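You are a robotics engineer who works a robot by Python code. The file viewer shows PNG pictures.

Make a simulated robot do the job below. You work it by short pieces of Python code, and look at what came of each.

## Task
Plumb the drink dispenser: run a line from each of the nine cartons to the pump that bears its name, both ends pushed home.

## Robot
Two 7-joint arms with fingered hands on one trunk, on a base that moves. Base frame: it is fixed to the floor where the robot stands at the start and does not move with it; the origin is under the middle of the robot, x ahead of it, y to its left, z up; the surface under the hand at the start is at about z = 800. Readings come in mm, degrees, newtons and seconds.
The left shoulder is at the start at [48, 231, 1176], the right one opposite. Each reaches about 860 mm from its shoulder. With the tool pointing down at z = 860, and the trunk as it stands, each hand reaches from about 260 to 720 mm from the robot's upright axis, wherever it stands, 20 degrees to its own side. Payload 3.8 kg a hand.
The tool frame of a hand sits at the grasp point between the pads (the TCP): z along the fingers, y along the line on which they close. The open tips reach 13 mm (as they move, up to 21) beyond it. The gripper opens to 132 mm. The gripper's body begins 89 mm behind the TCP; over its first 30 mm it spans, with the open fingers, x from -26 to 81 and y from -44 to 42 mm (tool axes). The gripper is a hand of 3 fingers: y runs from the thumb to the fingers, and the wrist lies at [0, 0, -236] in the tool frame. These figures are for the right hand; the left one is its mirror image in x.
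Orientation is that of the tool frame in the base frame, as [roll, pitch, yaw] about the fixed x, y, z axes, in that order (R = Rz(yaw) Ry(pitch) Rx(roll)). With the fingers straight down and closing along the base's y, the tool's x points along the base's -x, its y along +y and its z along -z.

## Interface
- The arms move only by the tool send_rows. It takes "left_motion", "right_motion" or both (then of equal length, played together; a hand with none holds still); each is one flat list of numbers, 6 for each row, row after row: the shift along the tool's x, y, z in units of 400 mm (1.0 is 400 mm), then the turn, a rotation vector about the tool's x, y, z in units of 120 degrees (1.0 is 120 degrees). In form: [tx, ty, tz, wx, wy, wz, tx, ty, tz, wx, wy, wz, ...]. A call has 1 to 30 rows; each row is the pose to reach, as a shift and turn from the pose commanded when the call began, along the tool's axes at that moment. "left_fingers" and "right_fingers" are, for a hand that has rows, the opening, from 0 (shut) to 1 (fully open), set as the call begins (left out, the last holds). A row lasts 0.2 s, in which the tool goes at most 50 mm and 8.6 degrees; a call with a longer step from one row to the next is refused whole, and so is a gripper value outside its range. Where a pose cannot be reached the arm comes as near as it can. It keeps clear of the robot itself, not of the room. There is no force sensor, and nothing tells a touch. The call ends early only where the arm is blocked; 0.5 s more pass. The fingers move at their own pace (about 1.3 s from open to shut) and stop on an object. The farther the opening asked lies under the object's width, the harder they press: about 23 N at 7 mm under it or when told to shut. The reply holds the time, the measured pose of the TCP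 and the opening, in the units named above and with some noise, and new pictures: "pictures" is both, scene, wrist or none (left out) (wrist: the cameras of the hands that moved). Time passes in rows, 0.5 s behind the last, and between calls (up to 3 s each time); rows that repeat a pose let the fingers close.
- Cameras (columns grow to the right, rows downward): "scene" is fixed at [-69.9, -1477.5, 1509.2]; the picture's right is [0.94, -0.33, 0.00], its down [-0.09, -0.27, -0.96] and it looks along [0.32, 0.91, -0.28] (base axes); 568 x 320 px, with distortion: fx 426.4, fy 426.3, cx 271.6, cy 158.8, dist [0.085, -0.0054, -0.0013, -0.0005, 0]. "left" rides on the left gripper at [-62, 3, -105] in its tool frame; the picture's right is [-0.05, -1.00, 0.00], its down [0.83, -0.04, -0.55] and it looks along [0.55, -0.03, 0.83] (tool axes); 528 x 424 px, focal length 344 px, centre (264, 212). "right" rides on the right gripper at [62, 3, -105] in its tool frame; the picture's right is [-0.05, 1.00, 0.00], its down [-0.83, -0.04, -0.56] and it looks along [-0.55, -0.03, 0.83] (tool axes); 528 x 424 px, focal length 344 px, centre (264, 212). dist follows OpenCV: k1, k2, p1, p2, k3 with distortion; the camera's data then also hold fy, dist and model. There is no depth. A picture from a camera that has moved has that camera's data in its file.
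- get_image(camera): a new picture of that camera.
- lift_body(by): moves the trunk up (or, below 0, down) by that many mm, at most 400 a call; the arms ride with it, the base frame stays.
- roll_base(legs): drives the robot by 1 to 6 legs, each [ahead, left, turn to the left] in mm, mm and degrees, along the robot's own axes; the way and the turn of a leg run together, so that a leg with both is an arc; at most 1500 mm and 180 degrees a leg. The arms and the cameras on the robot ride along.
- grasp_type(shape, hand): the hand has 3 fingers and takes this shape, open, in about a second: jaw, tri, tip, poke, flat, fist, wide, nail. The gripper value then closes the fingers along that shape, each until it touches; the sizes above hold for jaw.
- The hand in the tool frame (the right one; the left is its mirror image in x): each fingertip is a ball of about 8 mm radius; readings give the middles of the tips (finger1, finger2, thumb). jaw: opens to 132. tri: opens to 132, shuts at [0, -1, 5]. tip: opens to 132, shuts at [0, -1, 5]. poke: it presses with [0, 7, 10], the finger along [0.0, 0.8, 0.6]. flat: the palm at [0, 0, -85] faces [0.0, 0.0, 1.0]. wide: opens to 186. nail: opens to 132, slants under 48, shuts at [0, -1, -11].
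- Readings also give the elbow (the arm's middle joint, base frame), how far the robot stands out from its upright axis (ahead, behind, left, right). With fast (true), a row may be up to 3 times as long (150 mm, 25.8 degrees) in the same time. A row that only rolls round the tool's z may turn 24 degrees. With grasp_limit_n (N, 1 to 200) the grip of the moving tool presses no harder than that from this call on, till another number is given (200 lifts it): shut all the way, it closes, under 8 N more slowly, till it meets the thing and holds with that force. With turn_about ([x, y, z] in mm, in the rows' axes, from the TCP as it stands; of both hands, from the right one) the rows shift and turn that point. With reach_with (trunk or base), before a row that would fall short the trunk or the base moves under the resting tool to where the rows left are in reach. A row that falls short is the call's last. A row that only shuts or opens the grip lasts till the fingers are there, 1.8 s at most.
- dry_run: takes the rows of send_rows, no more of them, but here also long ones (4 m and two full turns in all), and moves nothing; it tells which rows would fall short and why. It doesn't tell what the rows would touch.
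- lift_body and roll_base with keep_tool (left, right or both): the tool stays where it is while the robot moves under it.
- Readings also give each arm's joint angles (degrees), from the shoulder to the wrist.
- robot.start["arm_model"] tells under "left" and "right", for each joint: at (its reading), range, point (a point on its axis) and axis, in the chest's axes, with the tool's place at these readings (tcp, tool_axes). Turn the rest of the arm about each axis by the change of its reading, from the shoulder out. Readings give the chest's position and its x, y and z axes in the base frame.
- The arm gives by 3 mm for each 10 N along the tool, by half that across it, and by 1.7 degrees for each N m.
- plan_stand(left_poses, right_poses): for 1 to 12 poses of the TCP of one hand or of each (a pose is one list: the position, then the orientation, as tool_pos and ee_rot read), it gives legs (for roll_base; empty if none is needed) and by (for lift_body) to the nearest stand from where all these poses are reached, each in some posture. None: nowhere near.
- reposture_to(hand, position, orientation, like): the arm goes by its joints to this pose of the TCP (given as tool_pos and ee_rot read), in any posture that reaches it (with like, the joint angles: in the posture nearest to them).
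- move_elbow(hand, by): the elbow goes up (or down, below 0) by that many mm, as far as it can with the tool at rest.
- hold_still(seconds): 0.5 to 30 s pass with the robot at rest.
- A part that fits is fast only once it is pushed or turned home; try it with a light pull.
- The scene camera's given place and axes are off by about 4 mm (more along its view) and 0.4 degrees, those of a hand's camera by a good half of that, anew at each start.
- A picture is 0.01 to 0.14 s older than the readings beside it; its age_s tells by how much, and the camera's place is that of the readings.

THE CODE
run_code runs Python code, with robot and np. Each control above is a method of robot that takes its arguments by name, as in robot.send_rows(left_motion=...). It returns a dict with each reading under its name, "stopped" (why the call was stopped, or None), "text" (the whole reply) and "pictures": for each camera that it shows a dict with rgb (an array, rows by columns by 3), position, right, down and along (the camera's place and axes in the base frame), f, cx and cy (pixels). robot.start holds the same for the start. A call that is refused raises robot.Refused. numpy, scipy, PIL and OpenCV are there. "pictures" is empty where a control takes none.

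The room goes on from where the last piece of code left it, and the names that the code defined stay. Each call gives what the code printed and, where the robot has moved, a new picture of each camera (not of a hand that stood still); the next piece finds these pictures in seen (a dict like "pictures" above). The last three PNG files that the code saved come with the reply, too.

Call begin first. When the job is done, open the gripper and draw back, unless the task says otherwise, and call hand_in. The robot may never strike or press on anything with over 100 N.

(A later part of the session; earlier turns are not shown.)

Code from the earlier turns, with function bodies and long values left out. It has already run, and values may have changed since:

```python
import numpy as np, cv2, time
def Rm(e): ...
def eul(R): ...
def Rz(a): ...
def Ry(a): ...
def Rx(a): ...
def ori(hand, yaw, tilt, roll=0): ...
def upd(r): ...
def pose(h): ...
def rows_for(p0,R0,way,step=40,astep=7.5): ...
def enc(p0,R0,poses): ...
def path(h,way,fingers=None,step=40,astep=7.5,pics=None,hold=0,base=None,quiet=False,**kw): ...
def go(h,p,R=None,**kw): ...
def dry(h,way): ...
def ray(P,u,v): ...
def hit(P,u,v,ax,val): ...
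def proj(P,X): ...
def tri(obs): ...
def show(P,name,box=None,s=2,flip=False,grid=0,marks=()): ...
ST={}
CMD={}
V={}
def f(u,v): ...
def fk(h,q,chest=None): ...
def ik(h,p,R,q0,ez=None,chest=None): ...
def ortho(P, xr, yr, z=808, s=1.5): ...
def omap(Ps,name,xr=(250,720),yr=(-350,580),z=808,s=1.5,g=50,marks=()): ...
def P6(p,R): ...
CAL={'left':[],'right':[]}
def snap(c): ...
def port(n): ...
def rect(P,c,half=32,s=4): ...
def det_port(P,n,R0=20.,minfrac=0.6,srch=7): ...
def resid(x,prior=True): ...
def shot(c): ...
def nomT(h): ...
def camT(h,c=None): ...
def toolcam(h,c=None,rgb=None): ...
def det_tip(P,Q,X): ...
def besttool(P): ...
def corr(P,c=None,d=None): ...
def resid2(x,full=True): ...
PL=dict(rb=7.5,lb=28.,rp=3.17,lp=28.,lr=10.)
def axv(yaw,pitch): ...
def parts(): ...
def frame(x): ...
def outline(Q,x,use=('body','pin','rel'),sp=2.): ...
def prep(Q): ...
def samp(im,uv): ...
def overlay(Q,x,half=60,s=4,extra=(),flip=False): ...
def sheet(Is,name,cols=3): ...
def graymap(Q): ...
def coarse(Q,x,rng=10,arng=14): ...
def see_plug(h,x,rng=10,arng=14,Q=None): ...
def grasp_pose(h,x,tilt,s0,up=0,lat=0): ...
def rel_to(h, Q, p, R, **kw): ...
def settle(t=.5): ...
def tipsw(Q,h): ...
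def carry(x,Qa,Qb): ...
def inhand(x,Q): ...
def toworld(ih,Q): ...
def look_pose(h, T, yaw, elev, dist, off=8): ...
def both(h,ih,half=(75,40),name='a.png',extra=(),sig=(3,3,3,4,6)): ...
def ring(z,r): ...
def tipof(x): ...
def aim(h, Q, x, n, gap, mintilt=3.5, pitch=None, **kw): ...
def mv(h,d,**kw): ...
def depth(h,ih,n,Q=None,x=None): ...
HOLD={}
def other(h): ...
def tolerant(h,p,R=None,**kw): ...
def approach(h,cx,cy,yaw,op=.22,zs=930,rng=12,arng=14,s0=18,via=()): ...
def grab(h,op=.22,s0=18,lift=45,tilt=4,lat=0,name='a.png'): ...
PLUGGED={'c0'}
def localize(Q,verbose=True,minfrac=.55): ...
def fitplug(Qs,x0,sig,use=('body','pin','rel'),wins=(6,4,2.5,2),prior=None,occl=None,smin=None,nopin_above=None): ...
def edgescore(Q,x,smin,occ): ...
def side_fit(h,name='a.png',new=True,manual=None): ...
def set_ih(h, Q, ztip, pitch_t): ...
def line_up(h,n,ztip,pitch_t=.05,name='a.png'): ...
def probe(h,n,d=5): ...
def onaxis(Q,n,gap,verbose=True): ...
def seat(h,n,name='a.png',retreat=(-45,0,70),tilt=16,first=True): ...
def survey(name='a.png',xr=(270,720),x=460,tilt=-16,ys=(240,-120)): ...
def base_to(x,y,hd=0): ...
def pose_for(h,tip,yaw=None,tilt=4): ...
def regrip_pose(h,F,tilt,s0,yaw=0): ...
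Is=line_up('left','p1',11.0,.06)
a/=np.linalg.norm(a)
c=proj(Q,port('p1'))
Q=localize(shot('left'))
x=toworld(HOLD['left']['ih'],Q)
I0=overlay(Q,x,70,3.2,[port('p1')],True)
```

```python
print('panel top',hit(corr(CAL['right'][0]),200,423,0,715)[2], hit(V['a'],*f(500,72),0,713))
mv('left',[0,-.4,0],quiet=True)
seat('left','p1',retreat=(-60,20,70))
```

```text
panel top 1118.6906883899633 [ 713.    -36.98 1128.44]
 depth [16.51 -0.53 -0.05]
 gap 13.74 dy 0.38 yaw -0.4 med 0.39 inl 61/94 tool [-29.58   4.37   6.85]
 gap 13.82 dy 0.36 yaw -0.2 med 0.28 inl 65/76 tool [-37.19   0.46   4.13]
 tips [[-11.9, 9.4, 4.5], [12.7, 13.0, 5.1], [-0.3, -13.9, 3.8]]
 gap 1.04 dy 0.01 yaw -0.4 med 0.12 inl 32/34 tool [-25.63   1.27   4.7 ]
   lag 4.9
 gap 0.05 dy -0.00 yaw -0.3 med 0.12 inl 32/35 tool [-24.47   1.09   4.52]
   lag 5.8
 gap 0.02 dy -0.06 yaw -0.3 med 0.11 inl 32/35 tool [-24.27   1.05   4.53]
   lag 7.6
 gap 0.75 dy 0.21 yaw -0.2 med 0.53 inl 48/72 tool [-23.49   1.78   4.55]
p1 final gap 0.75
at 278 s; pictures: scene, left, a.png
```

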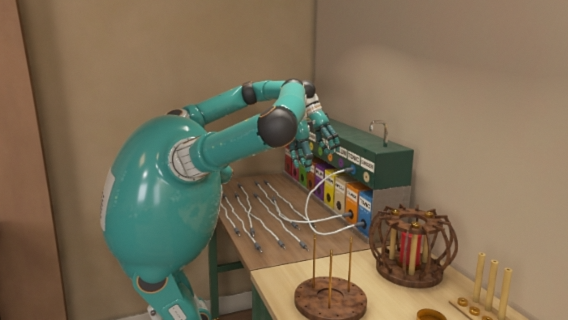

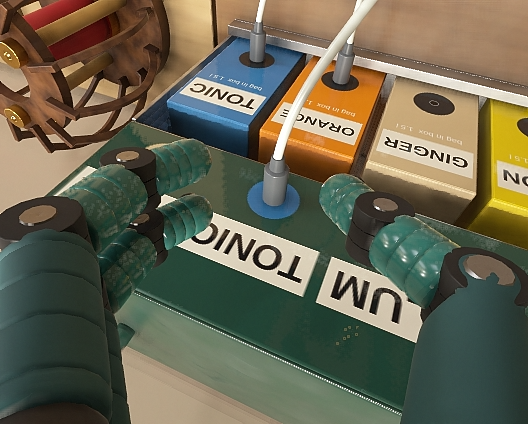

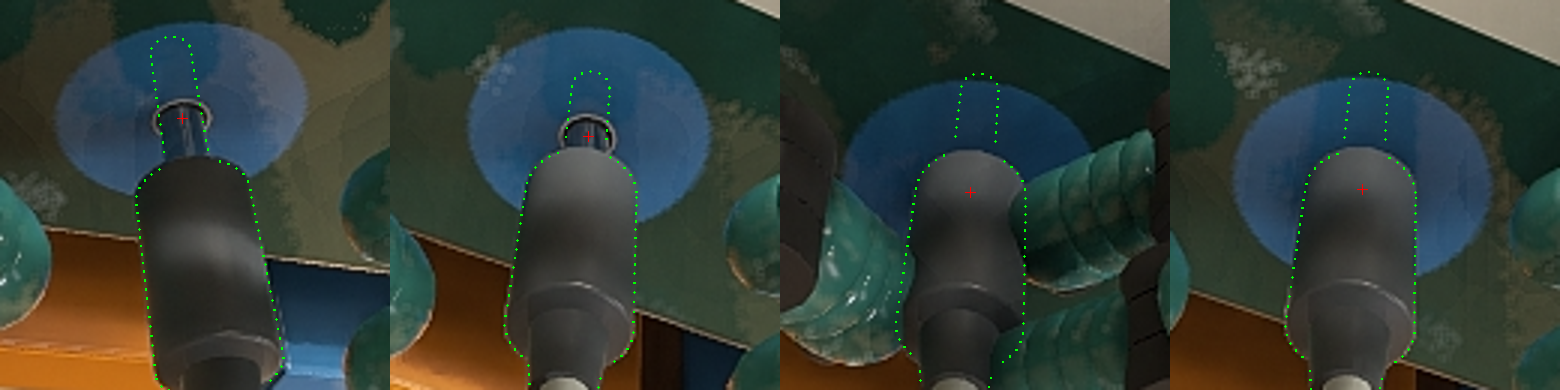

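```python
HOLD['left']['roll']=0
go('left',[560,100,1130],ori('left',0,5))
SA,SB=survey(ys=(250,-100))
show(SB,'b.png',flip=True,s=1.6)
```

```text
left at [ 559.5  101.2 1130.6] err [-0.5  1.2  0.6] ang 0.14 w 40.3 t 280.1
elbow [289.1, 428.5, 1281.1]
at 288 s; pictures: scene, right, left, a.png, b.png
```

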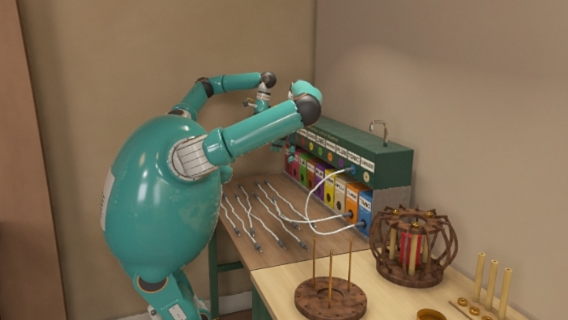

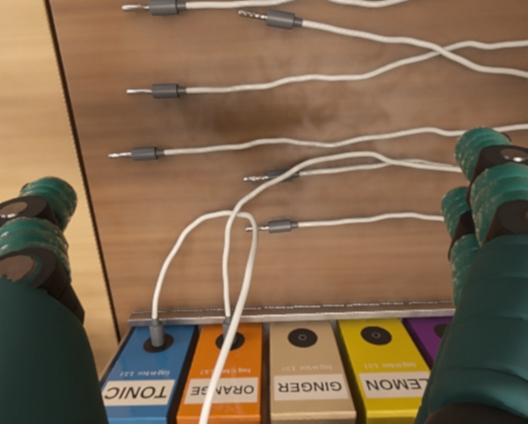

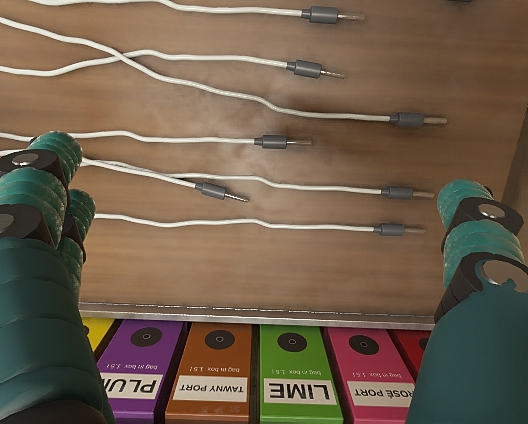

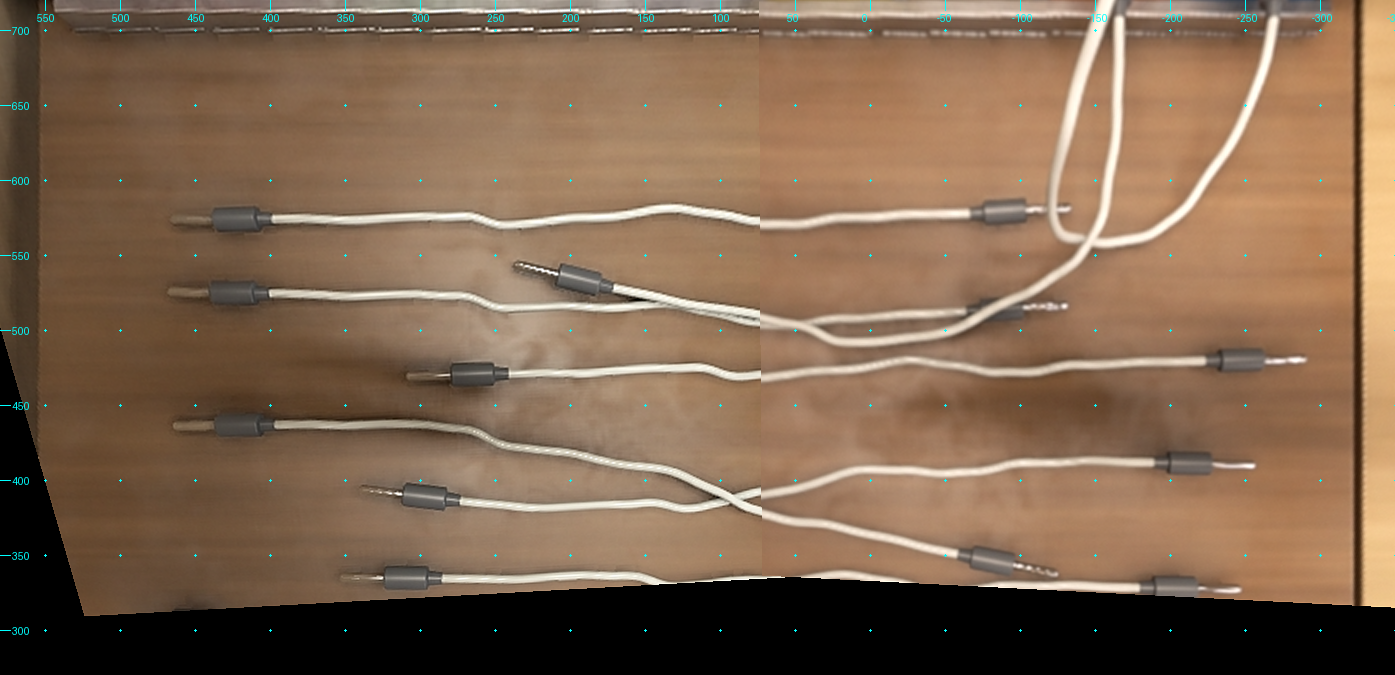

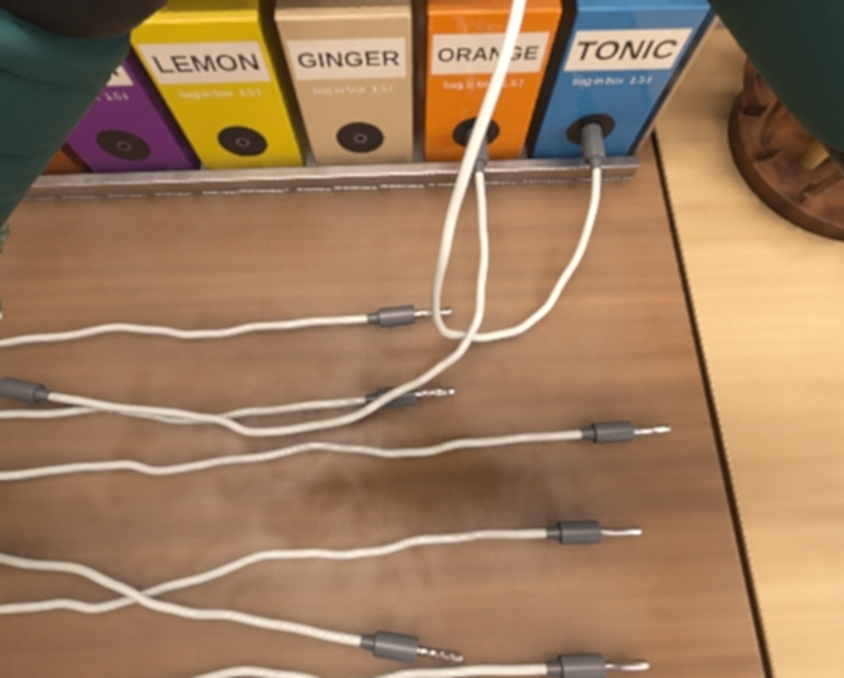

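```python
def set_ih(h,Q,ztip,pitch_t,tight=False):
    ih=HOLD[h]['ih']
    if tight: x1,inf=fitplug([Q],toworld(ih,Q),[.4,.8,.4,2,1],wins=(2.5,2,1.5))
    else: x1,inf=fitplug([Q],toworld(ih,Q),[1.2,2,1.2,5,2.5],wins=(5,3,2,1.5))
    i1=inhand(x1,Q);t=i1[0]+PL['lp']*i1[1];c=camT(h)[0];t=c+(t-c)*(ztip-c[2])/(t[2]-c[2])
    a=i1[1].copy();a[2]=pitch_t;a/=np.linalg.norm(a)
    HOLD[h]['ih']=(t-PL['lp']*a,a);print(' mono tip',i1[0]+PL['lp']*i1[1],i1[1],'-> tip',t,'med %.2f'%inf['med'])
    return toworld(HOLD[h]['ih'],Q)
def line_up(h,n,ztip,pitch_t=.05,name='a.png',refit=True):
    p,R=pose_for(h,port(n)-[24,0,0]);go(h,p,R,step=15,quiet=True);settle()
    Q=localize(shot(h),False)
    x=set_ih(h,Q,ztip,pitch_t,True) if refit else toworld(HOLD[h]['ih'],Q)
    Is=[overlay(Q,x,70,3.2,[port(n)],True)]
    aim(h,Q,x,n,8,step=6,quiet=True);settle()
    Q=localize(shot(h),False);x=toworld(HOLD[h]['ih'],Q);print(' tip-port',tipof(x)-port(n),x[3:])
    e=tipof(x)-port(n);mv(h,[-4-e[0],-e[1],-e[2]*.8],step=3,quiet=True);settle()
    Q2=localize(shot(h));x2=toworld(HOLD[h]['ih'],Q2);print(' tip-port',tipof(x2)-port(n),x2[3:])
    HOLD[h].update(Q=Q2,x=x2)
    Is+=[overlay(Q2,x2,70,3.2,[port(n)],True)]
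    if name: sheet(Is,name)
    return Is
def ztip_guess(h):
    a,b=HOLD[h]['ih_table'],HOLD[h]['ih']
    z=[(i[0]+PL['lp']*i[1])[2] for i in(a,b)];print(' tip z table/lifted',np.round(z,1))
    return float(np.clip(.5*np.mean(z)+.5*10+.7,9.5,12.5))
approach('left',574,422,90,via=[([540,330,1000],ori('left',50,4))])
grab('left',s0=17)
```

```text
left at [576.6 417.8 856.8] err [ 2.1   0.12 -2.03] ang 0.18 w 52.3 t 291.7
 plug [573.05 436.52 807.45  90.83   0.01] sc 0.98 med 0.26 inl 53/81
 elbow [302.6, 440.4, 1205.5]
 plug [572.78 436.22 807.74  90.65   0.  ] sc 0.77 med 0.42 inl 64/93
left at [573.9 418.1 814.9] err [ 1.32 -1.3   1.12] ang 0.32 w 29.7 t 295.1
left at [572.8 419.4 813.1] err [ 0.22  0.   -0.68] ang 0.30 w 13.4 t 296.7
 closed [16.01  0.09  6.64] [ 1.   -0.03  0.07] tips [[-11.7, 14.6, 4.3], [12.3, 13.4, 5.4], [-0.5, -13.3, 3.4]]
left at [572.7 419.4 858.1] err [ 0.12  0.   -0.68] ang 0.20 w 13.4 t 298.4
 lifted [15.89 -0.03  6.61] [ 1.   -0.03  0.04] med 0.33 inl 90
at 299 s; pictures: scene, left, a.png
```

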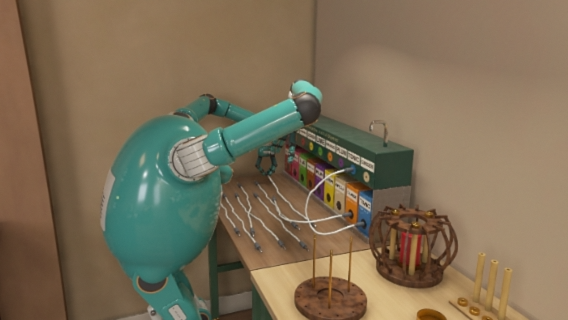

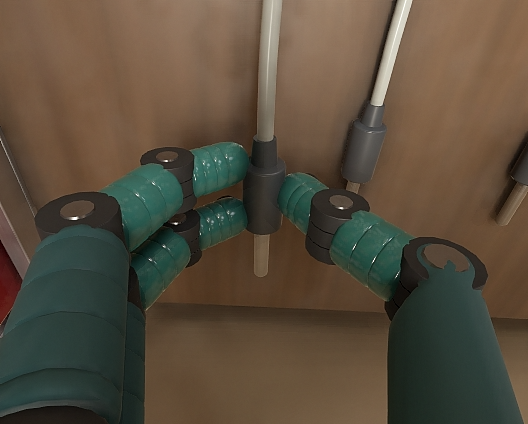

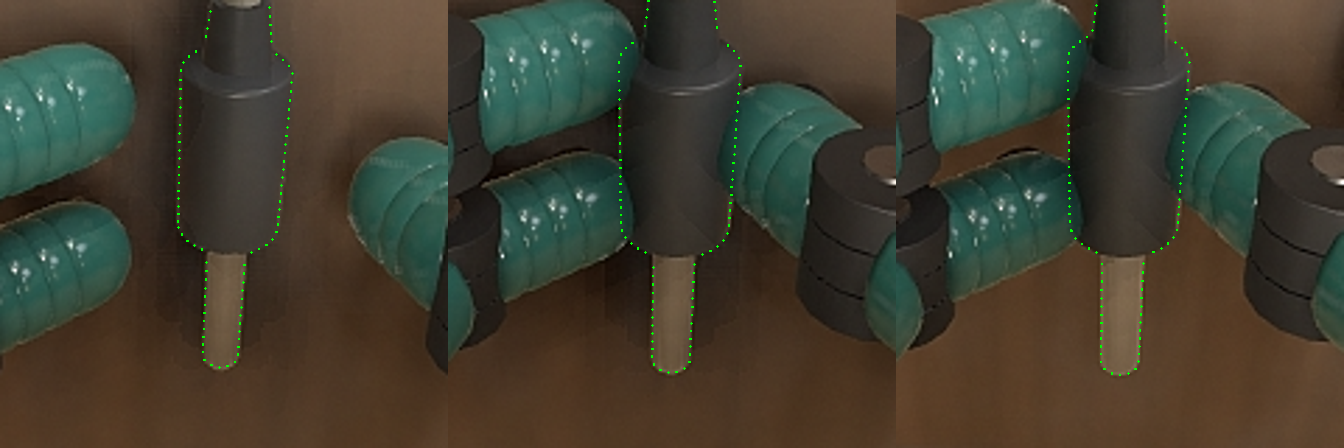

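```python
h='left';n='c8';HOLD[h]['roll']=16
way=[([585,435,885],ori(h,70,4)),pose_for(h,port(n)+[-65,-5,15])]
print(dry(h,way+[pose_for(h,port(n)+[22,0,0]),regrip_pose(h,port(n)+[9,0,0],16,22.5)]))
path(h,way,step=22);settle();print(ST['left_elbow'],ST['stands out'])
Q=localize(shot(h));x=set_ih(h,Q,9.0,.05);I0=overlay(Q,x,70,3.2,(),True)
Is=line_up(h,n,9.0,.05)
sheet([I0]+Is+[probe(h,n)],'a.png',4)
```

```text
every row is in reach
left fingertips at the last pose, as now bent (base frame): [[690.0, 473.0, 845.0], [714.0, 471.0, 851.0], [702.0, 497.0, 857.0]]
left at [603.8 481.3 871.5] err [-1.82  0.97 -1.14] ang 0.14 w 13.4 t 301.9
[310.5, 436.4, 1200.5] [558.0, 280.0, 597.0, 374.0]
 loc left ['c8'] [0.38 0.09 0.68] res 0.1
 mono tip [45.   -1.72  8.3 ] [ 1.   -0.04  0.04] -> tip [45.68 -1.75  9.  ] med 0.37
 mono tip [45.62 -1.89  8.66] [ 1.   -0.05  0.04] -> tip [45.95 -1.91  9.  ] med 0.39
 tip-port [-6.82 -1.12 -0.06] [-0.32  0.83]
 loc left ['c8'] [-0.2   1.23  0.02] res 0.1
 tip-port [-3.71 -0.13 -1.  ] [-0.29  0.79]
left at [673.8 484.8 857.4] err [-0.36 -0.34 -3.1 ] ang 0.52 w 12.7 t 309.7
 loc left ['c8'] [0.97 0.35 1.53] res 0.1
 commanded 8.7 advanced 8.3 tip-port [ 5.32 -0.17 -0.39] w 12.7
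at 310 s; pictures: scene, left, a.png
```

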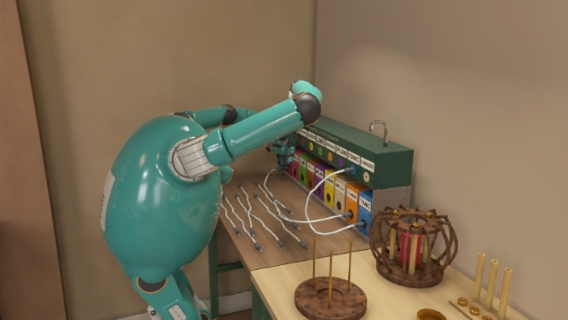

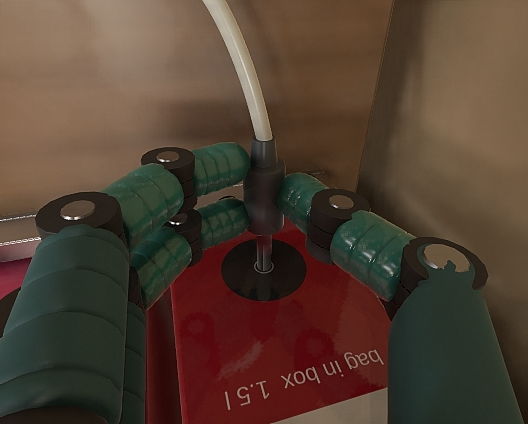

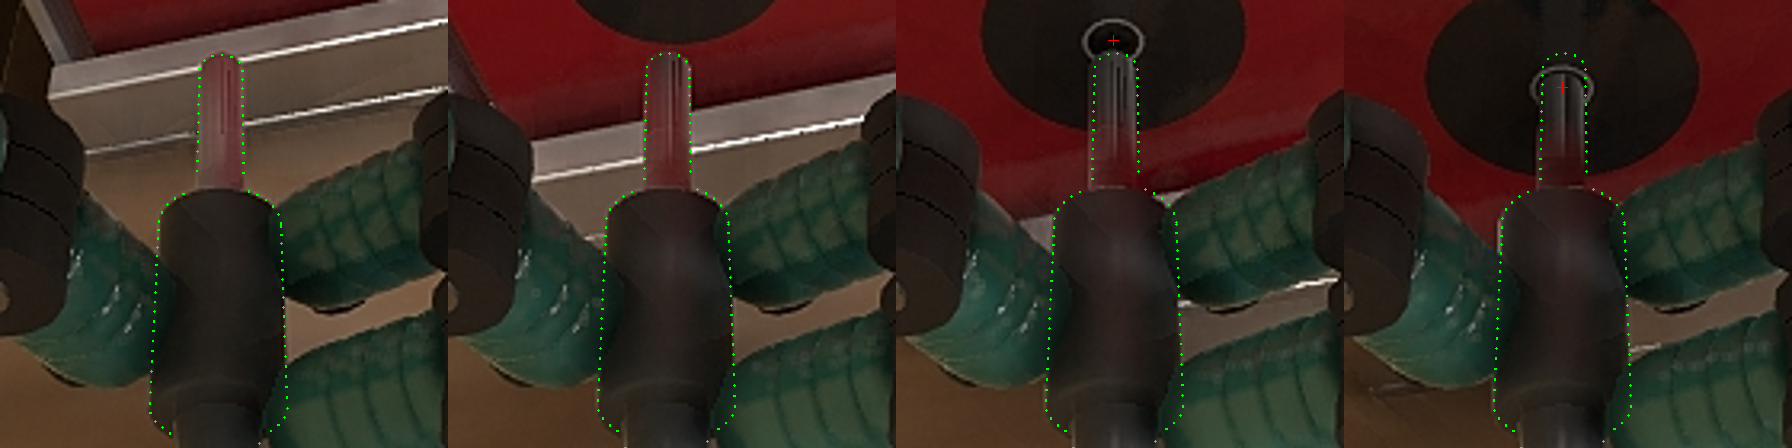

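```python
g=seat('left','c8',retreat=(-50,-25,80),name='b.png')
if g<.9:
    HOLD['left']['roll']=0
    approach('left',525,424,90,via=[([580,430,960],ori('left',50,4))])
    grab('left',s0=17)
```

```text
depth [16.1  -0.48  0.85]
 gap 12.97 dy -0.36 yaw 0.5 med 0.47 inl 66/104 tool [-27.44  -1.94   6.58]
 gap 13.03 dy -0.22 yaw 0.2 med 0.39 inl 73/86 tool [-36.44  -0.9    3.64]
 tips [[-12.1, 9.4, 3.6], [11.7, 14.5, 4.9], [0.9, -12.2, 2.7]]
 gap 3.40 dy -0.31 yaw 1.1 med 0.23 inl 51/57 tool [-26.57  -0.61   2.65]
   lag 5.9
 gap 0.67 dy -0.15 yaw 1.1 med 0.25 inl 51/58 tool [-23.39  -0.39   2.26]
   lag 4.7
 gap 0.32 dy -0.08 yaw 1.0 med 0.21 inl 50/56 tool [-22.98  -0.21   2.23]
   lag 6.3
 gap 0.46 dy 0.10 yaw 0.8 med 0.40 inl 42/58 tool [-23.57  -0.1    2.6 ]
   lag 8.4
 gap 0.76 dy 0.21 yaw 0.6 med 0.27 inl 46/56 tool [-23.39   0.35   2.33]
   lag 9.7
 gap 0.20 dy -0.51 yaw 0.8 med 0.39 inl 74/84 tool [-23.59  -1.23   3.2 ]
c8 final gap 0.20
left at [525.  417.6 857.6] err [-0.5  -2.08 -1.23] ang 0.10 w 53.2 t 336.0
 plug [524.05 437.16 807.5   89.29   0.02] sc 0.82 med 0.32 inl 70/81
 elbow [259.7, 459.2, 1219.5]
 plug [523.78 437.21 807.61  89.13   0.05] sc 0.69 med 0.42 inl 73/93
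left at [524.3 421.8 815.3] err [ 0.49 -0.47  0.85] ang 0.06 w 27.7 t 339.3
left at [525.1 421.3 814.8] err [ 1.29 -0.97  0.35] ang 0.33 w 12.9 t 340.8
 closed [15.23 -1.81  7.4 ] [ 1.   -0.01  0.06] tips [[-11.9, 13.1, 4.7], [11.5, 12.9, 4.7], [-0.3, -13.8, 2.9]]
left at [522.9 421.9 858. ] err [-0.91 -0.37 -1.45] ang 0.26 w 12.8 t 342.5
 lifted [15.43 -1.47  7.72] [ 1.   -0.01  0.06] med 0.28 inl 92
at 343 s; pictures: scene, left, b.png, a.png
```

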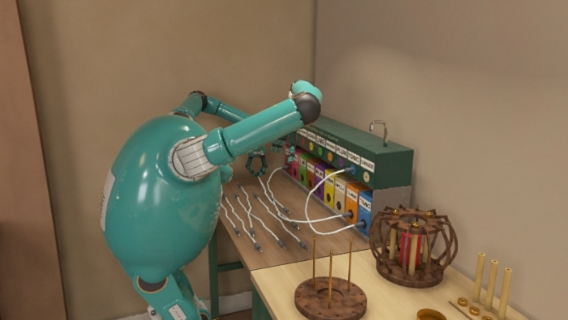

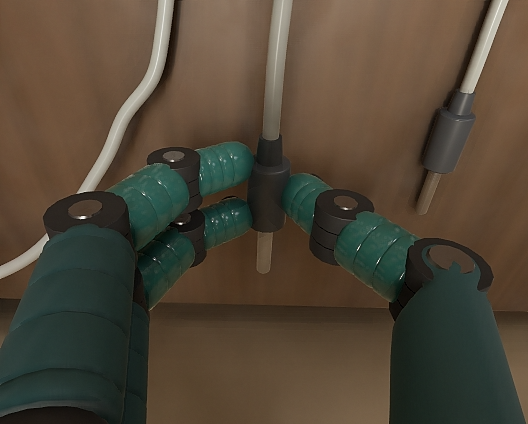

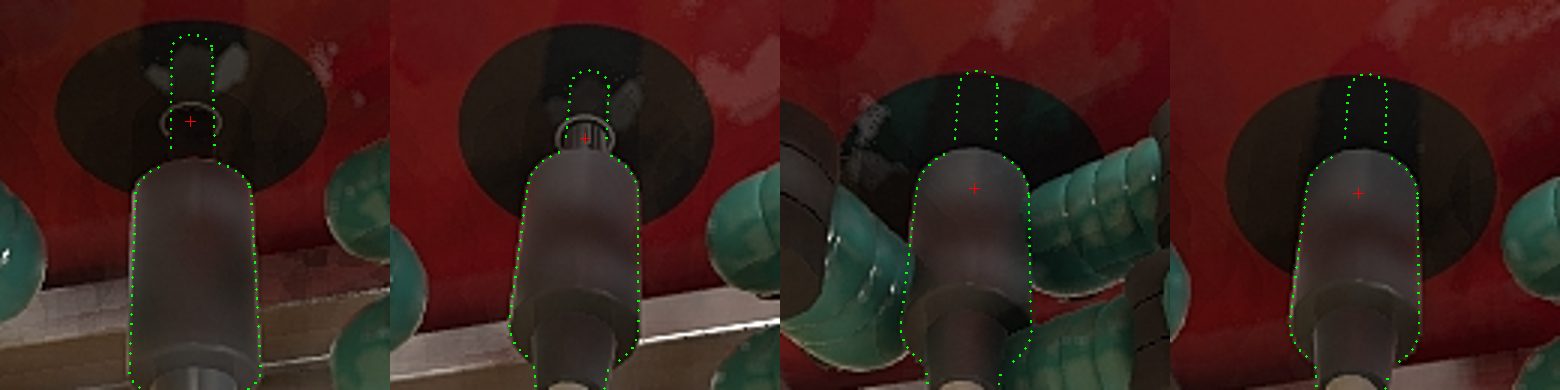

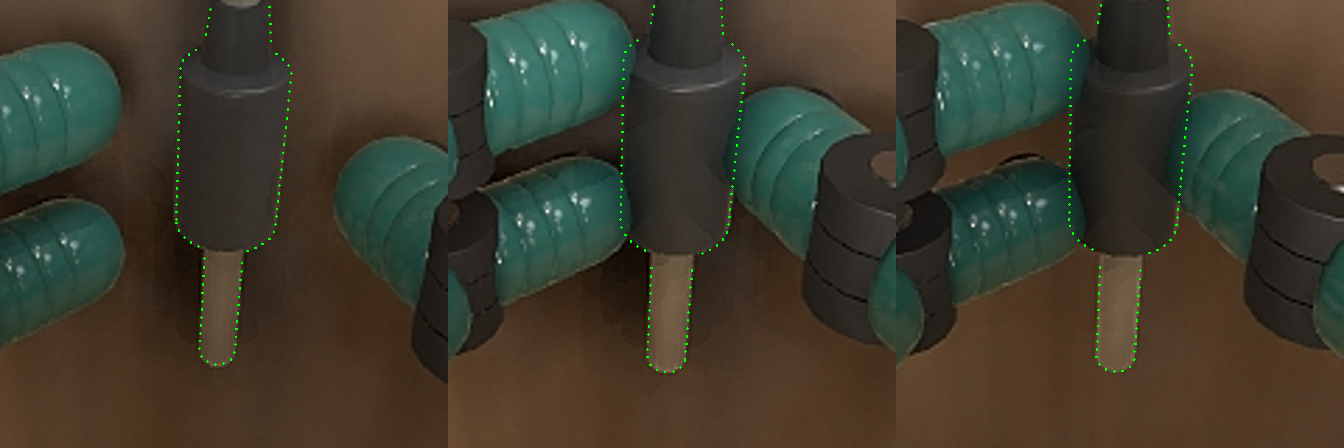

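```python
def seat(h,n,name='a.png',retreat=(-45,0,70),tilt=16,first=True,op=.25):
    pc=port(n);Is=[]
    if first:
        dd=min(19.5,19.5+(abs(HOLD[h]['ih'][0][0])-16.5))
        mv(h,[dd-HOLD[h]['cdepth'],0,0],step=2,quiet=True);settle()
        Q=localize(shot(h),False,.35);d=tipof(toworld(HOLD[h]['ih'],Q))-pc;print(' depth',d)
        assert d[0]>12,'pin not in'
        go(h,CMD[h][0],fingers=op,hold=3,quiet=True);settle()
        Q=localize(shot(h),False,.35);x=onaxis(Q,n,PL['lp']-d[0]);Is.append(overlay(Q,x,55,3,[pc],True))
    else:
        Q=localize(shot(h),False,.35);x=onaxis(Q,n,HOLD[h]['gap'])
    assert 5<pc[0]-x[0]<17 or not first,'gap odd'
    rel_to(h,Q,*regrip_pose(h,np.r_[x[0],pc[1:]],tilt,22.5),step=8,astep=5,quiet=True);settle()
    Q=localize(shot(h),False,.35);x=onaxis(Q,n,pc[0]-x[0]);Is.append(overlay(Q,x,55,3,[pc],True))
    p,R=regrip_pose(h,np.r_[x[0],pc[1:]],tilt,22.5);p[2]+=.7
    rel_to(h,Q,p,R,quiet=True);c0=CMD[h][0].copy();gap0=gap=pc[0]-x[0]
    go(h,c0,fingers=0,hold=4,quiet=True);print(' tips',ST[h+'_fingertips'])
    adv=0;prev=None;t0=p[0]
    steps=[gap0+3,2,1.5,1.5,1.5,1.5,1.5]
    for i,d in enumerate(steps):
        mv(h,[d,0,0],step=1.5,quiet=True);adv+=d;settle()
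        Q=localize(shot(h),False,.3);tx=Q['tool'][0][0]
        x=onaxis(Q,n,max(gap0-(tx-t0),0),False);gap=pc[0]-x[0];lag=adv-(tx-t0);print('   gap %.2f lag %.1f'%(gap,lag))
        if (gap<.9 and lag>6.3 and i>=2) or lag>9.0: break
    Is.append(overlay(Q,x,55,3,[pc],True))
    mv(h,[-max(lag-1.2,0),0,0],step=2.5,quiet=True)
    go(h,CMD[h][0],fingers=op,hold=3,quiet=True);settle()
    PLUGGED.add(n)
    Q=localize(shot(h),False,.3);x=onaxis(Q,n,gap);Is.append(overlay(Q,x,55,3,[pc],True));HOLD[h]['gap']=gap=pc[0]-x[0]
    sheet(Is,name,4)
    if gap<1. and retreat is not None:
        c,R=CMD[h];path(h,[(c+R@np.array([0,0,-22.]),R),(c+np.array(retreat),R)],step=15,quiet=True)
    print(n,'final gap %.2f'%gap)
    return gap
def present(h,n,way,zt,pt=.05,roll=0,stage=(-65,0,5),d=5):
    HOLD[h]['roll']=roll
    way=list(way)+[pose_for(h,port(n)+np.array(stage))]
    t=dry(h,way+[pose_for(h,port(n)+[22,0,0]),regrip_pose(h,port(n)+[9,0,0],16,22.5)]).split('\n')[0];print(t)
    assert t.startswith('every row')
    path(h,way,step=22);settle()
    if h=='left': print(' elbow',ST['left_elbow'])
    assert ST[h+'_width']>8,'plug lost'
    Q=localize(shot(h));x=set_ih(h,Q,zt,pt);I0=overlay(Q,x,70,3.2,(),True)
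    Is=line_up(h,n,zt,pt,name=None)
    sheet([I0,Is[1],probe(h,n,d)],'a.png',4)
present('left','p8',[([540,435,930],ori('left',70,4)),([570,460,1020],ori('left',30,4,10))],9.8,.055,roll=18)
```

```text
every row is in reach
left at [ 605.1  481.7 1042. ] err [-0.87 -1.38 -0.21] ang 0.19 w 12.6 t 346.5
 elbow [291.4, 434.3, 1261.7]
 loc left ['p8'] [0.03 0.53 0.23] res 0.1
 mono tip [44.38 -2.78  8.99] [ 1.   -0.03  0.04] -> tip [45.16 -2.82  9.8 ] med 0.33
 mono tip [44.95 -2.67  9.54] [ 1.   -0.02  0.05] -> tip [45.2  -2.69  9.8 ] med 0.45
 tip-port [-8.57 -0.51 -1.18] [0.03 0.05]
 loc left ['c7', 'c8', 'p8'] [0.8  1.29 0.58] res 0.7
 tip-port [-3.63  0.97 -0.43] [0.   0.05]
left at [ 674.8  481.8 1038.5] err [ 0.37 -0.59 -1.22] ang 0.21 w 12.5 t 353.4
 loc left ['c7', 'c8', 'p8'] [0.59 0.29 0.1 ] res 0.8
 commanded 8.6 advanced 10.1 tip-port [ 5.77 -0.12  0.83] w 12.2
at 354 s; pictures: scene, left, a.png
```

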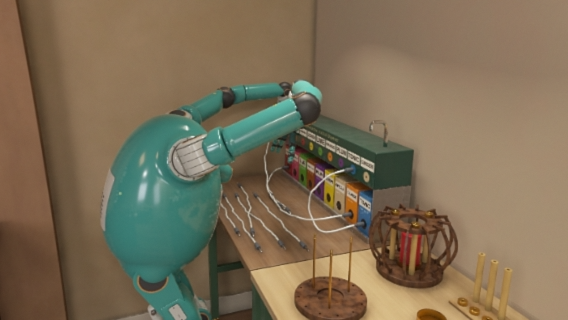

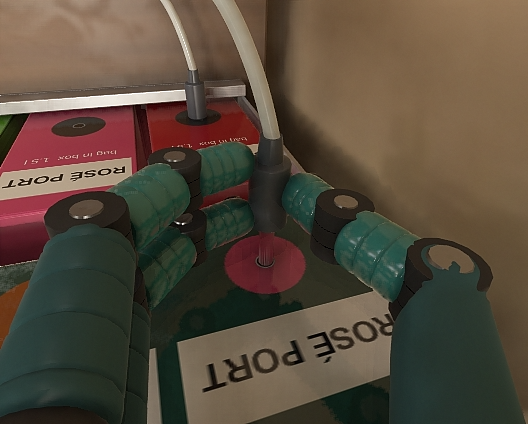

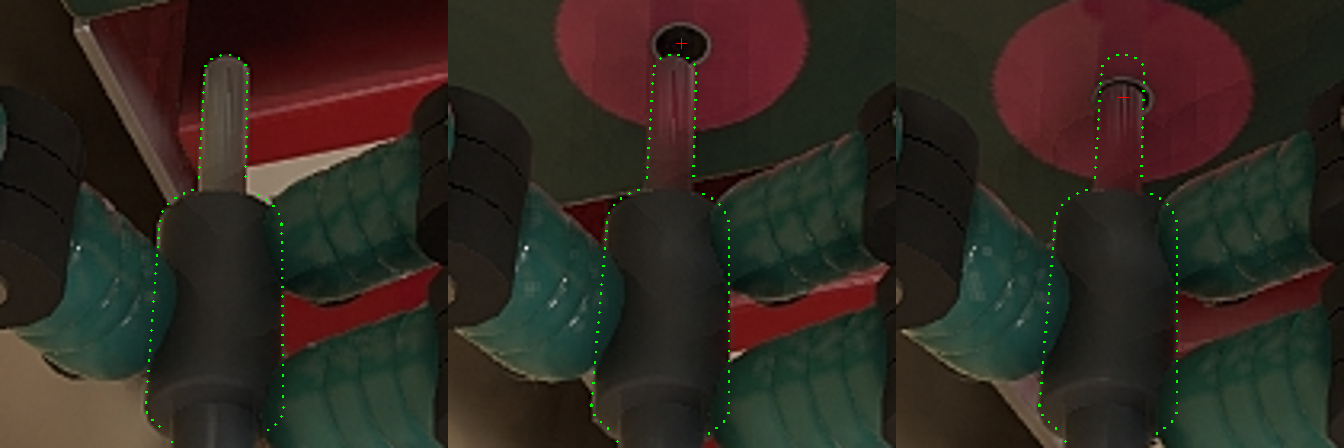

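```python
g=seat('left','p8',retreat=(-60,-40,75),name='b.png')
if g<1:
    HOLD['left']['roll']=0
    go('left',[560,330,1130],ori('left',0,5),quiet=True)
    SA,SB=survey(ys=(230,-110))
```

```text
depth [16.83  0.08  1.03]
 gap 12.82 dy -0.16 yaw 0.3 med 0.19 inl 95/103 tool [-26.83  -3.87   7.86]
 gap 13.38 dy -0.15 yaw 0.2 med 0.22 inl 81/85 tool [-36.38  -1.65   2.87]
 tips [[-12.0, 11.2, 5.0], [11.8, 13.6, 4.9], [0.0, -12.0, 3.6]]
   gap 1.93 lag 4.9
   gap -0.00 lag 5.5
   gap -0.11 lag 7.0
 gap 0.51 dy -0.12 yaw 0.3 med 0.27 inl 73/87 tool [-22.95  -2.55   4.58]
p8 final gap 0.51
elbow [295.6, 418.1, 1287.6]
at 381 s; pictures: scene, right, left, b.png, a.png
```

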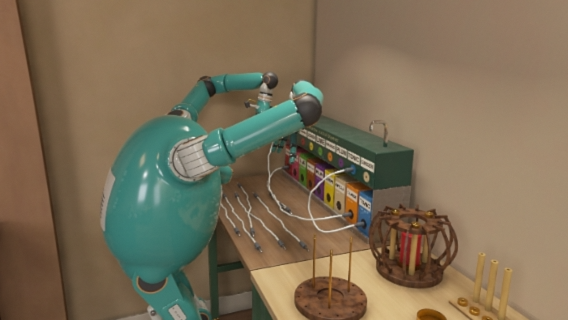

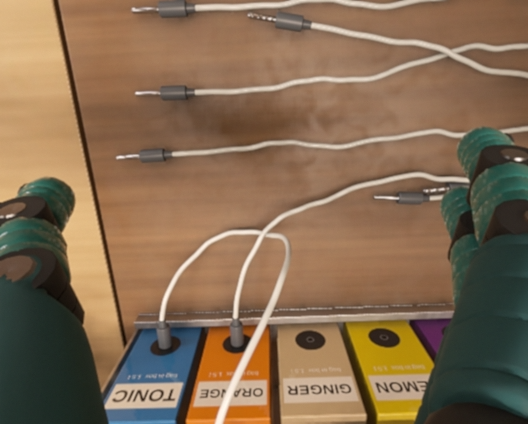

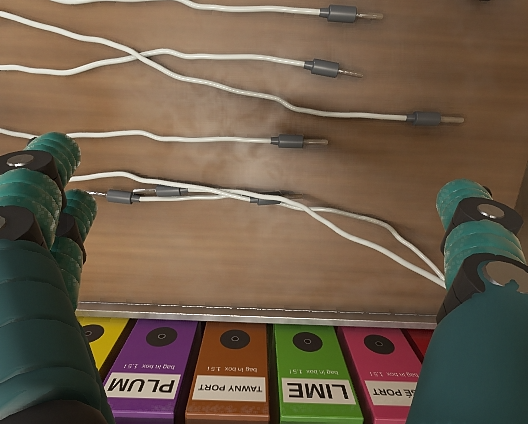

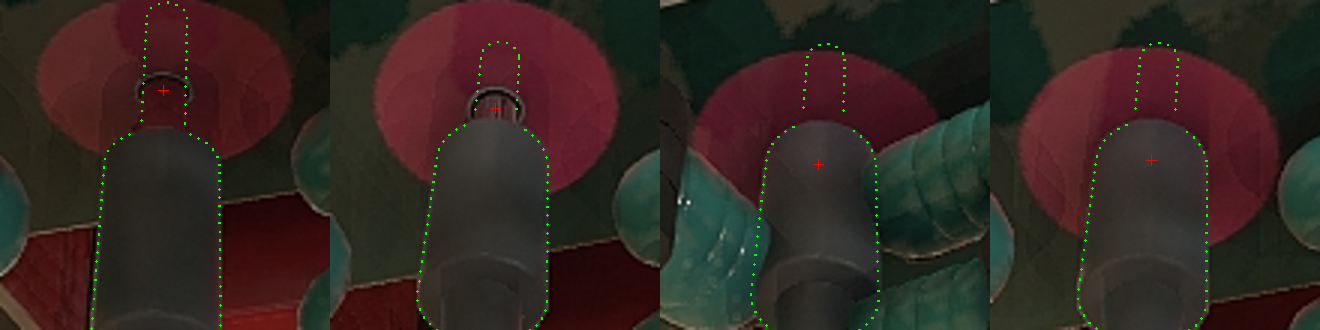

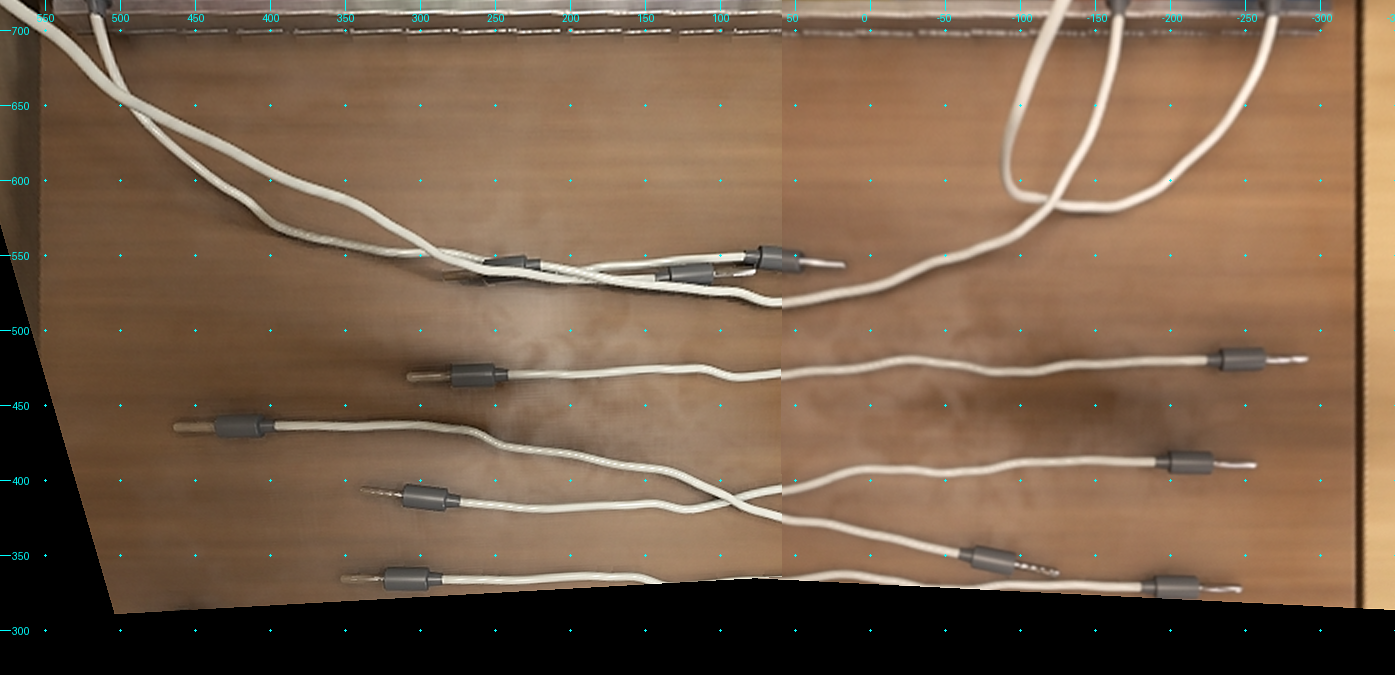

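```python
upd(robot.grasp_type(shape='wide',hand='left'))
go('left',[520,170,915],ori('left',0,0));settle();Qa=shot('left')
go('left',[550,190,915],ori('left',0,-15));settle();Qb=shot('left')
I=[omap([q],None,xr=(490,600),yr=(0,360),z=806,s=4.2,g=20) for q in (Qa,Qb)]
sheet(I,'a.png',1)
```

```text
left at [520.  168.1 913.8] err [ 0.  -1.9 -1.2] ang 0.42 w 185.9 t 384.4
left at [550.4 187.6 914.5] err [ 0.4 -2.4 -0.5] ang 0.26 w 185.9 t 385.9
at 386 s; pictures: scene, left, a.png
```

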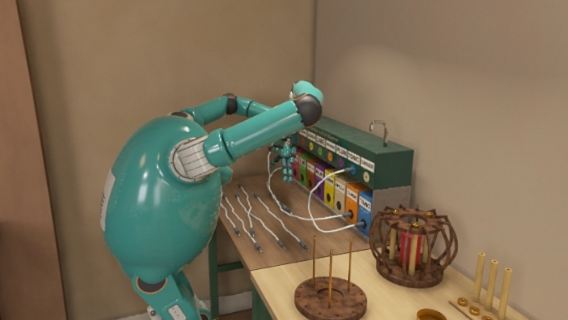

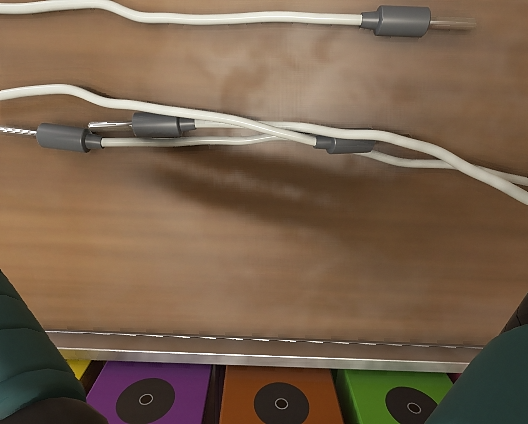

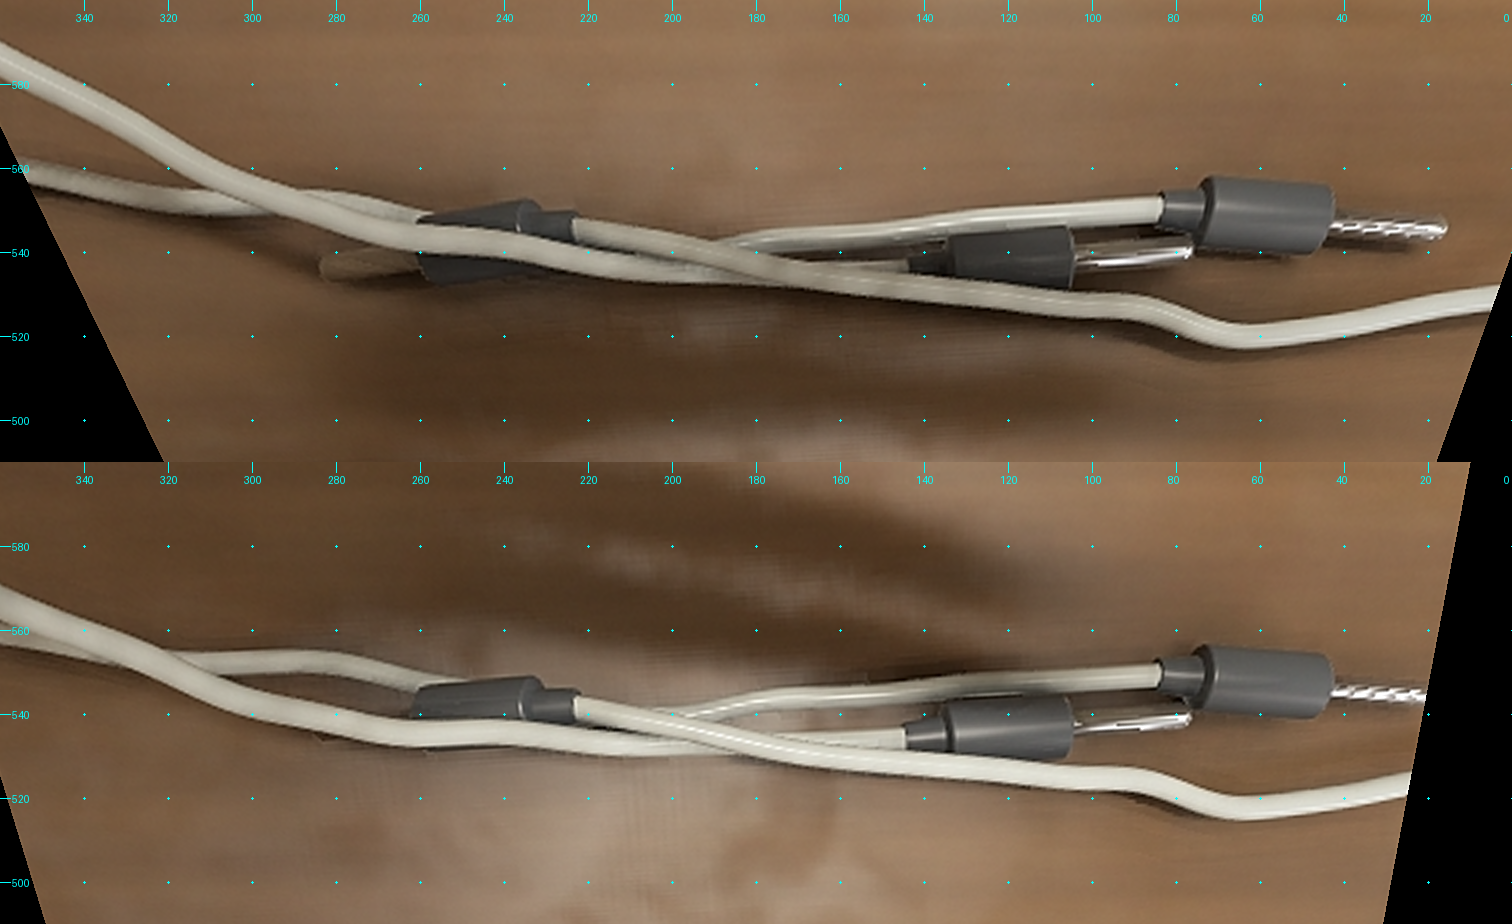

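```python
ca=np.array([(577,340),(563,320),(553,300),(547,280),(543.5,260),(542,240)],float)
cb=np.array([(559,340),(549,320),(541,300),(537,280),(535,260),(535,240),(534,220)],float)
def curve3(Qa,ca,Qb,cb,z=806):
    out=[]
    for x_,y_ in ca:
        o=Qa['position'];d=np.array([x_,y_,z])-o;best=None
        for t in np.linspace(.4,1.02,400):
            X=o+d*t;ob=Qb['position'];Y=ob+(X-ob)*(z-ob[2])/(X[2]-ob[2])
            e=abs(np.interp(Y[1],cb[::-1,1],cb[::-1,0])-Y[0])
            if best is None or e<best[0]: best=(e,X)
        out.append(best[1])
    return np.array(out)
print(curve3(Qa,ca,Qb,cb))
upd(robot.grasp_type(shape='jaw',hand='left'))
go('left',[535,265,890],ori('left',-92,-8),fingers=.3,step=25);settle();Qc=shot('left')
C3=curve3(Qa,ca,Qb,cb)
show(Qc,'a.png',marks=[proj(Qc,X) for X in C3],flip=True,s=1.5);print(ST['left_elbow'])
```

```text
[[543.29 291.32 865.59]
 [539.35 285.79 853.28]
 [535.63 275.87 844.3 ]
 [533.53 263.02 837.64]
 [532.59 248.18 832.65]
 [532.89 232.07 828.66]]
left at [535.2 262.7 888.6] err [ 0.2 -2.3 -1.4] ang 0.36 w 39.0 t 390.7
[325.3, 423.5, 1215.7]
at 391 s; pictures: scene, left, a.png
```

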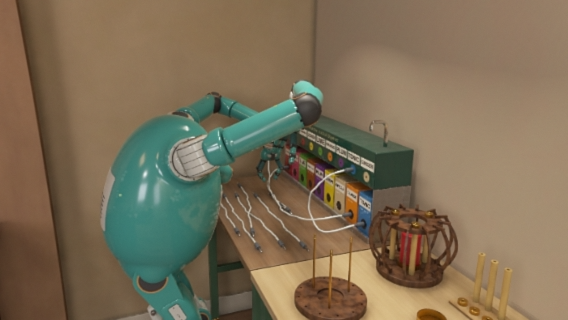

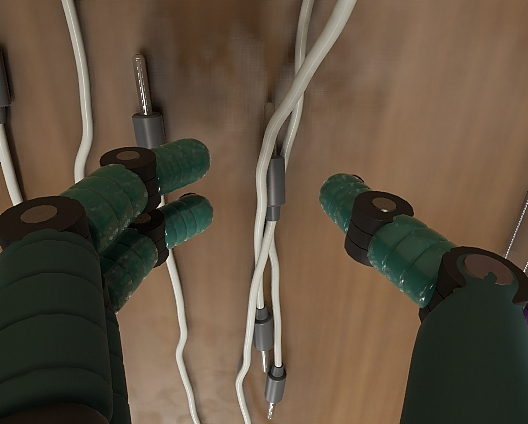

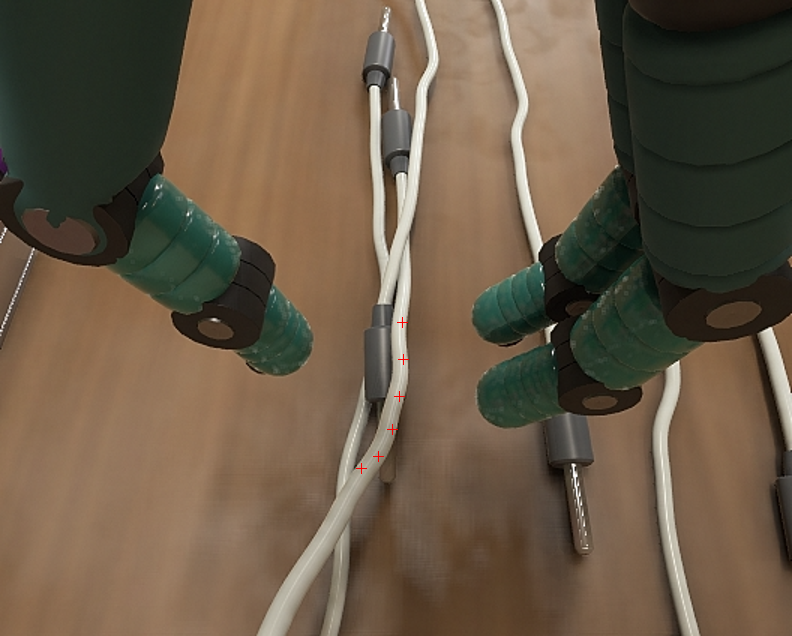

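```python
R=ori('left',-98,-22);c=np.array([535,273,841.]);p=c-R@np.array([0,-.5,4.5])
rel_to('left',Qc,p,R,step=12,fingers=.25);settle();Q1=shot('left')
go('left',CMD['left'][0],fingers=0,hold=8,grasp_limit_n=7);Q2=shot('left');print(ST['left_fingertips'])
mv('left',[0,10,35],step=8);settle();Q3_=shot('left')
sheet([show(q,None,box=(140,60,400,330),s=1.8,flip=True) for q in (Q1,Q2,Q3_)],'a.png')
```

```text
left at [532.9 272.1 846.8] err [-1.44 -0.27 -0.79] ang 0.11 w 34.2 t 392.5
left at [532.8 272.2 846.5] err [-1.54 -0.17 -1.09] ang 0.12 w 0.0 t 396.1
[[-12.1, 6.1, 6.3], [11.9, 5.9, 6.2], [-0.6, -11.6, 4.9]]
left at [534.  281.5 881. ] err [-0.34 -0.87 -1.59] ang 0.12 w 0.0 t 397.7
at 398 s; pictures: scene, left, a.png
```

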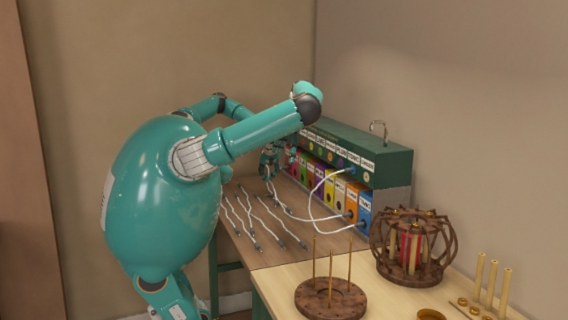

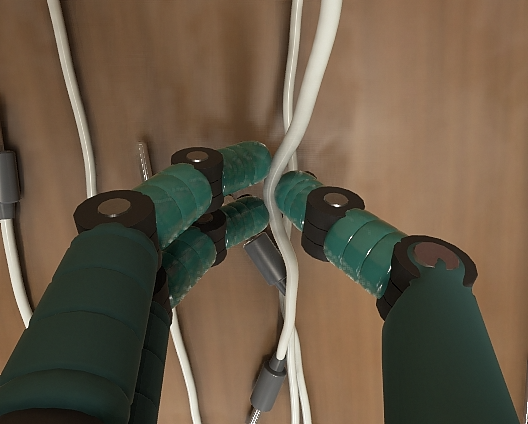

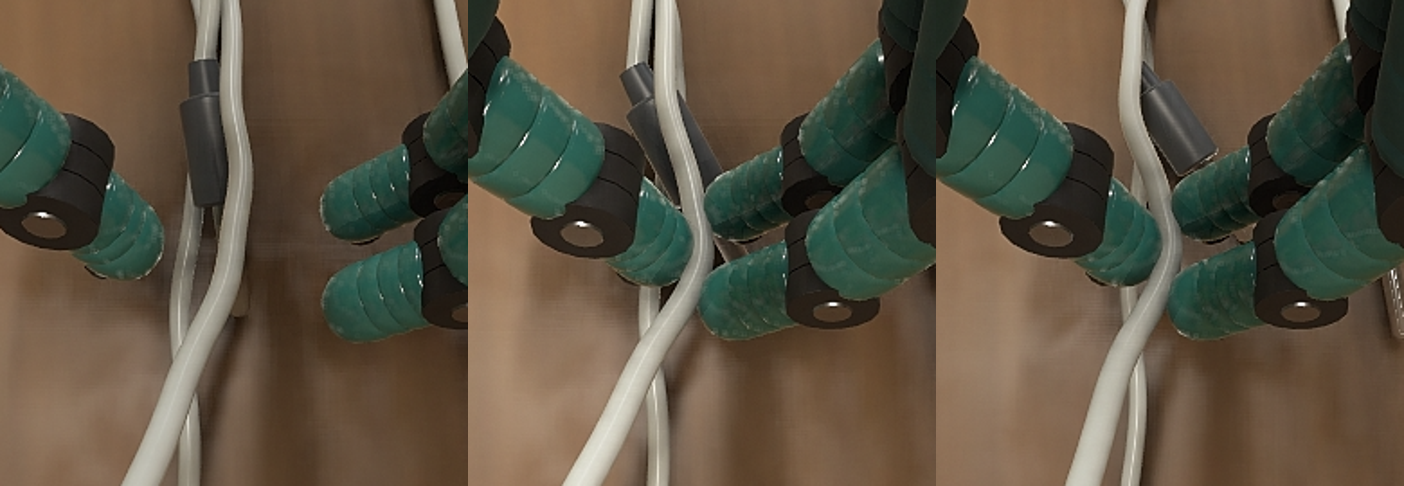

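```python
R=CMD['left'][1]
path('left',[([545,310,935],R),([615,320,945],ori('left',-90,-15))],step=12);settle()
go('right',*look_pose('right',[580,200,850],55,35,420),fingers=1);settle()
Qr_=shot('right');show(Qr_,'a.png',flip=True,s=1.8)
```

```text
left at [615.  320.3 942.5] err [ 0.   0.3 -2.5] ang 0.22 w 0.0 t 401.1
right at [ 448.2    1.  1030.5] err [ 0.86 -1.32 -0.17] ang 0.26 w 132.1 t 404.6
at 405 s; pictures: scene, right, left, a.png
```

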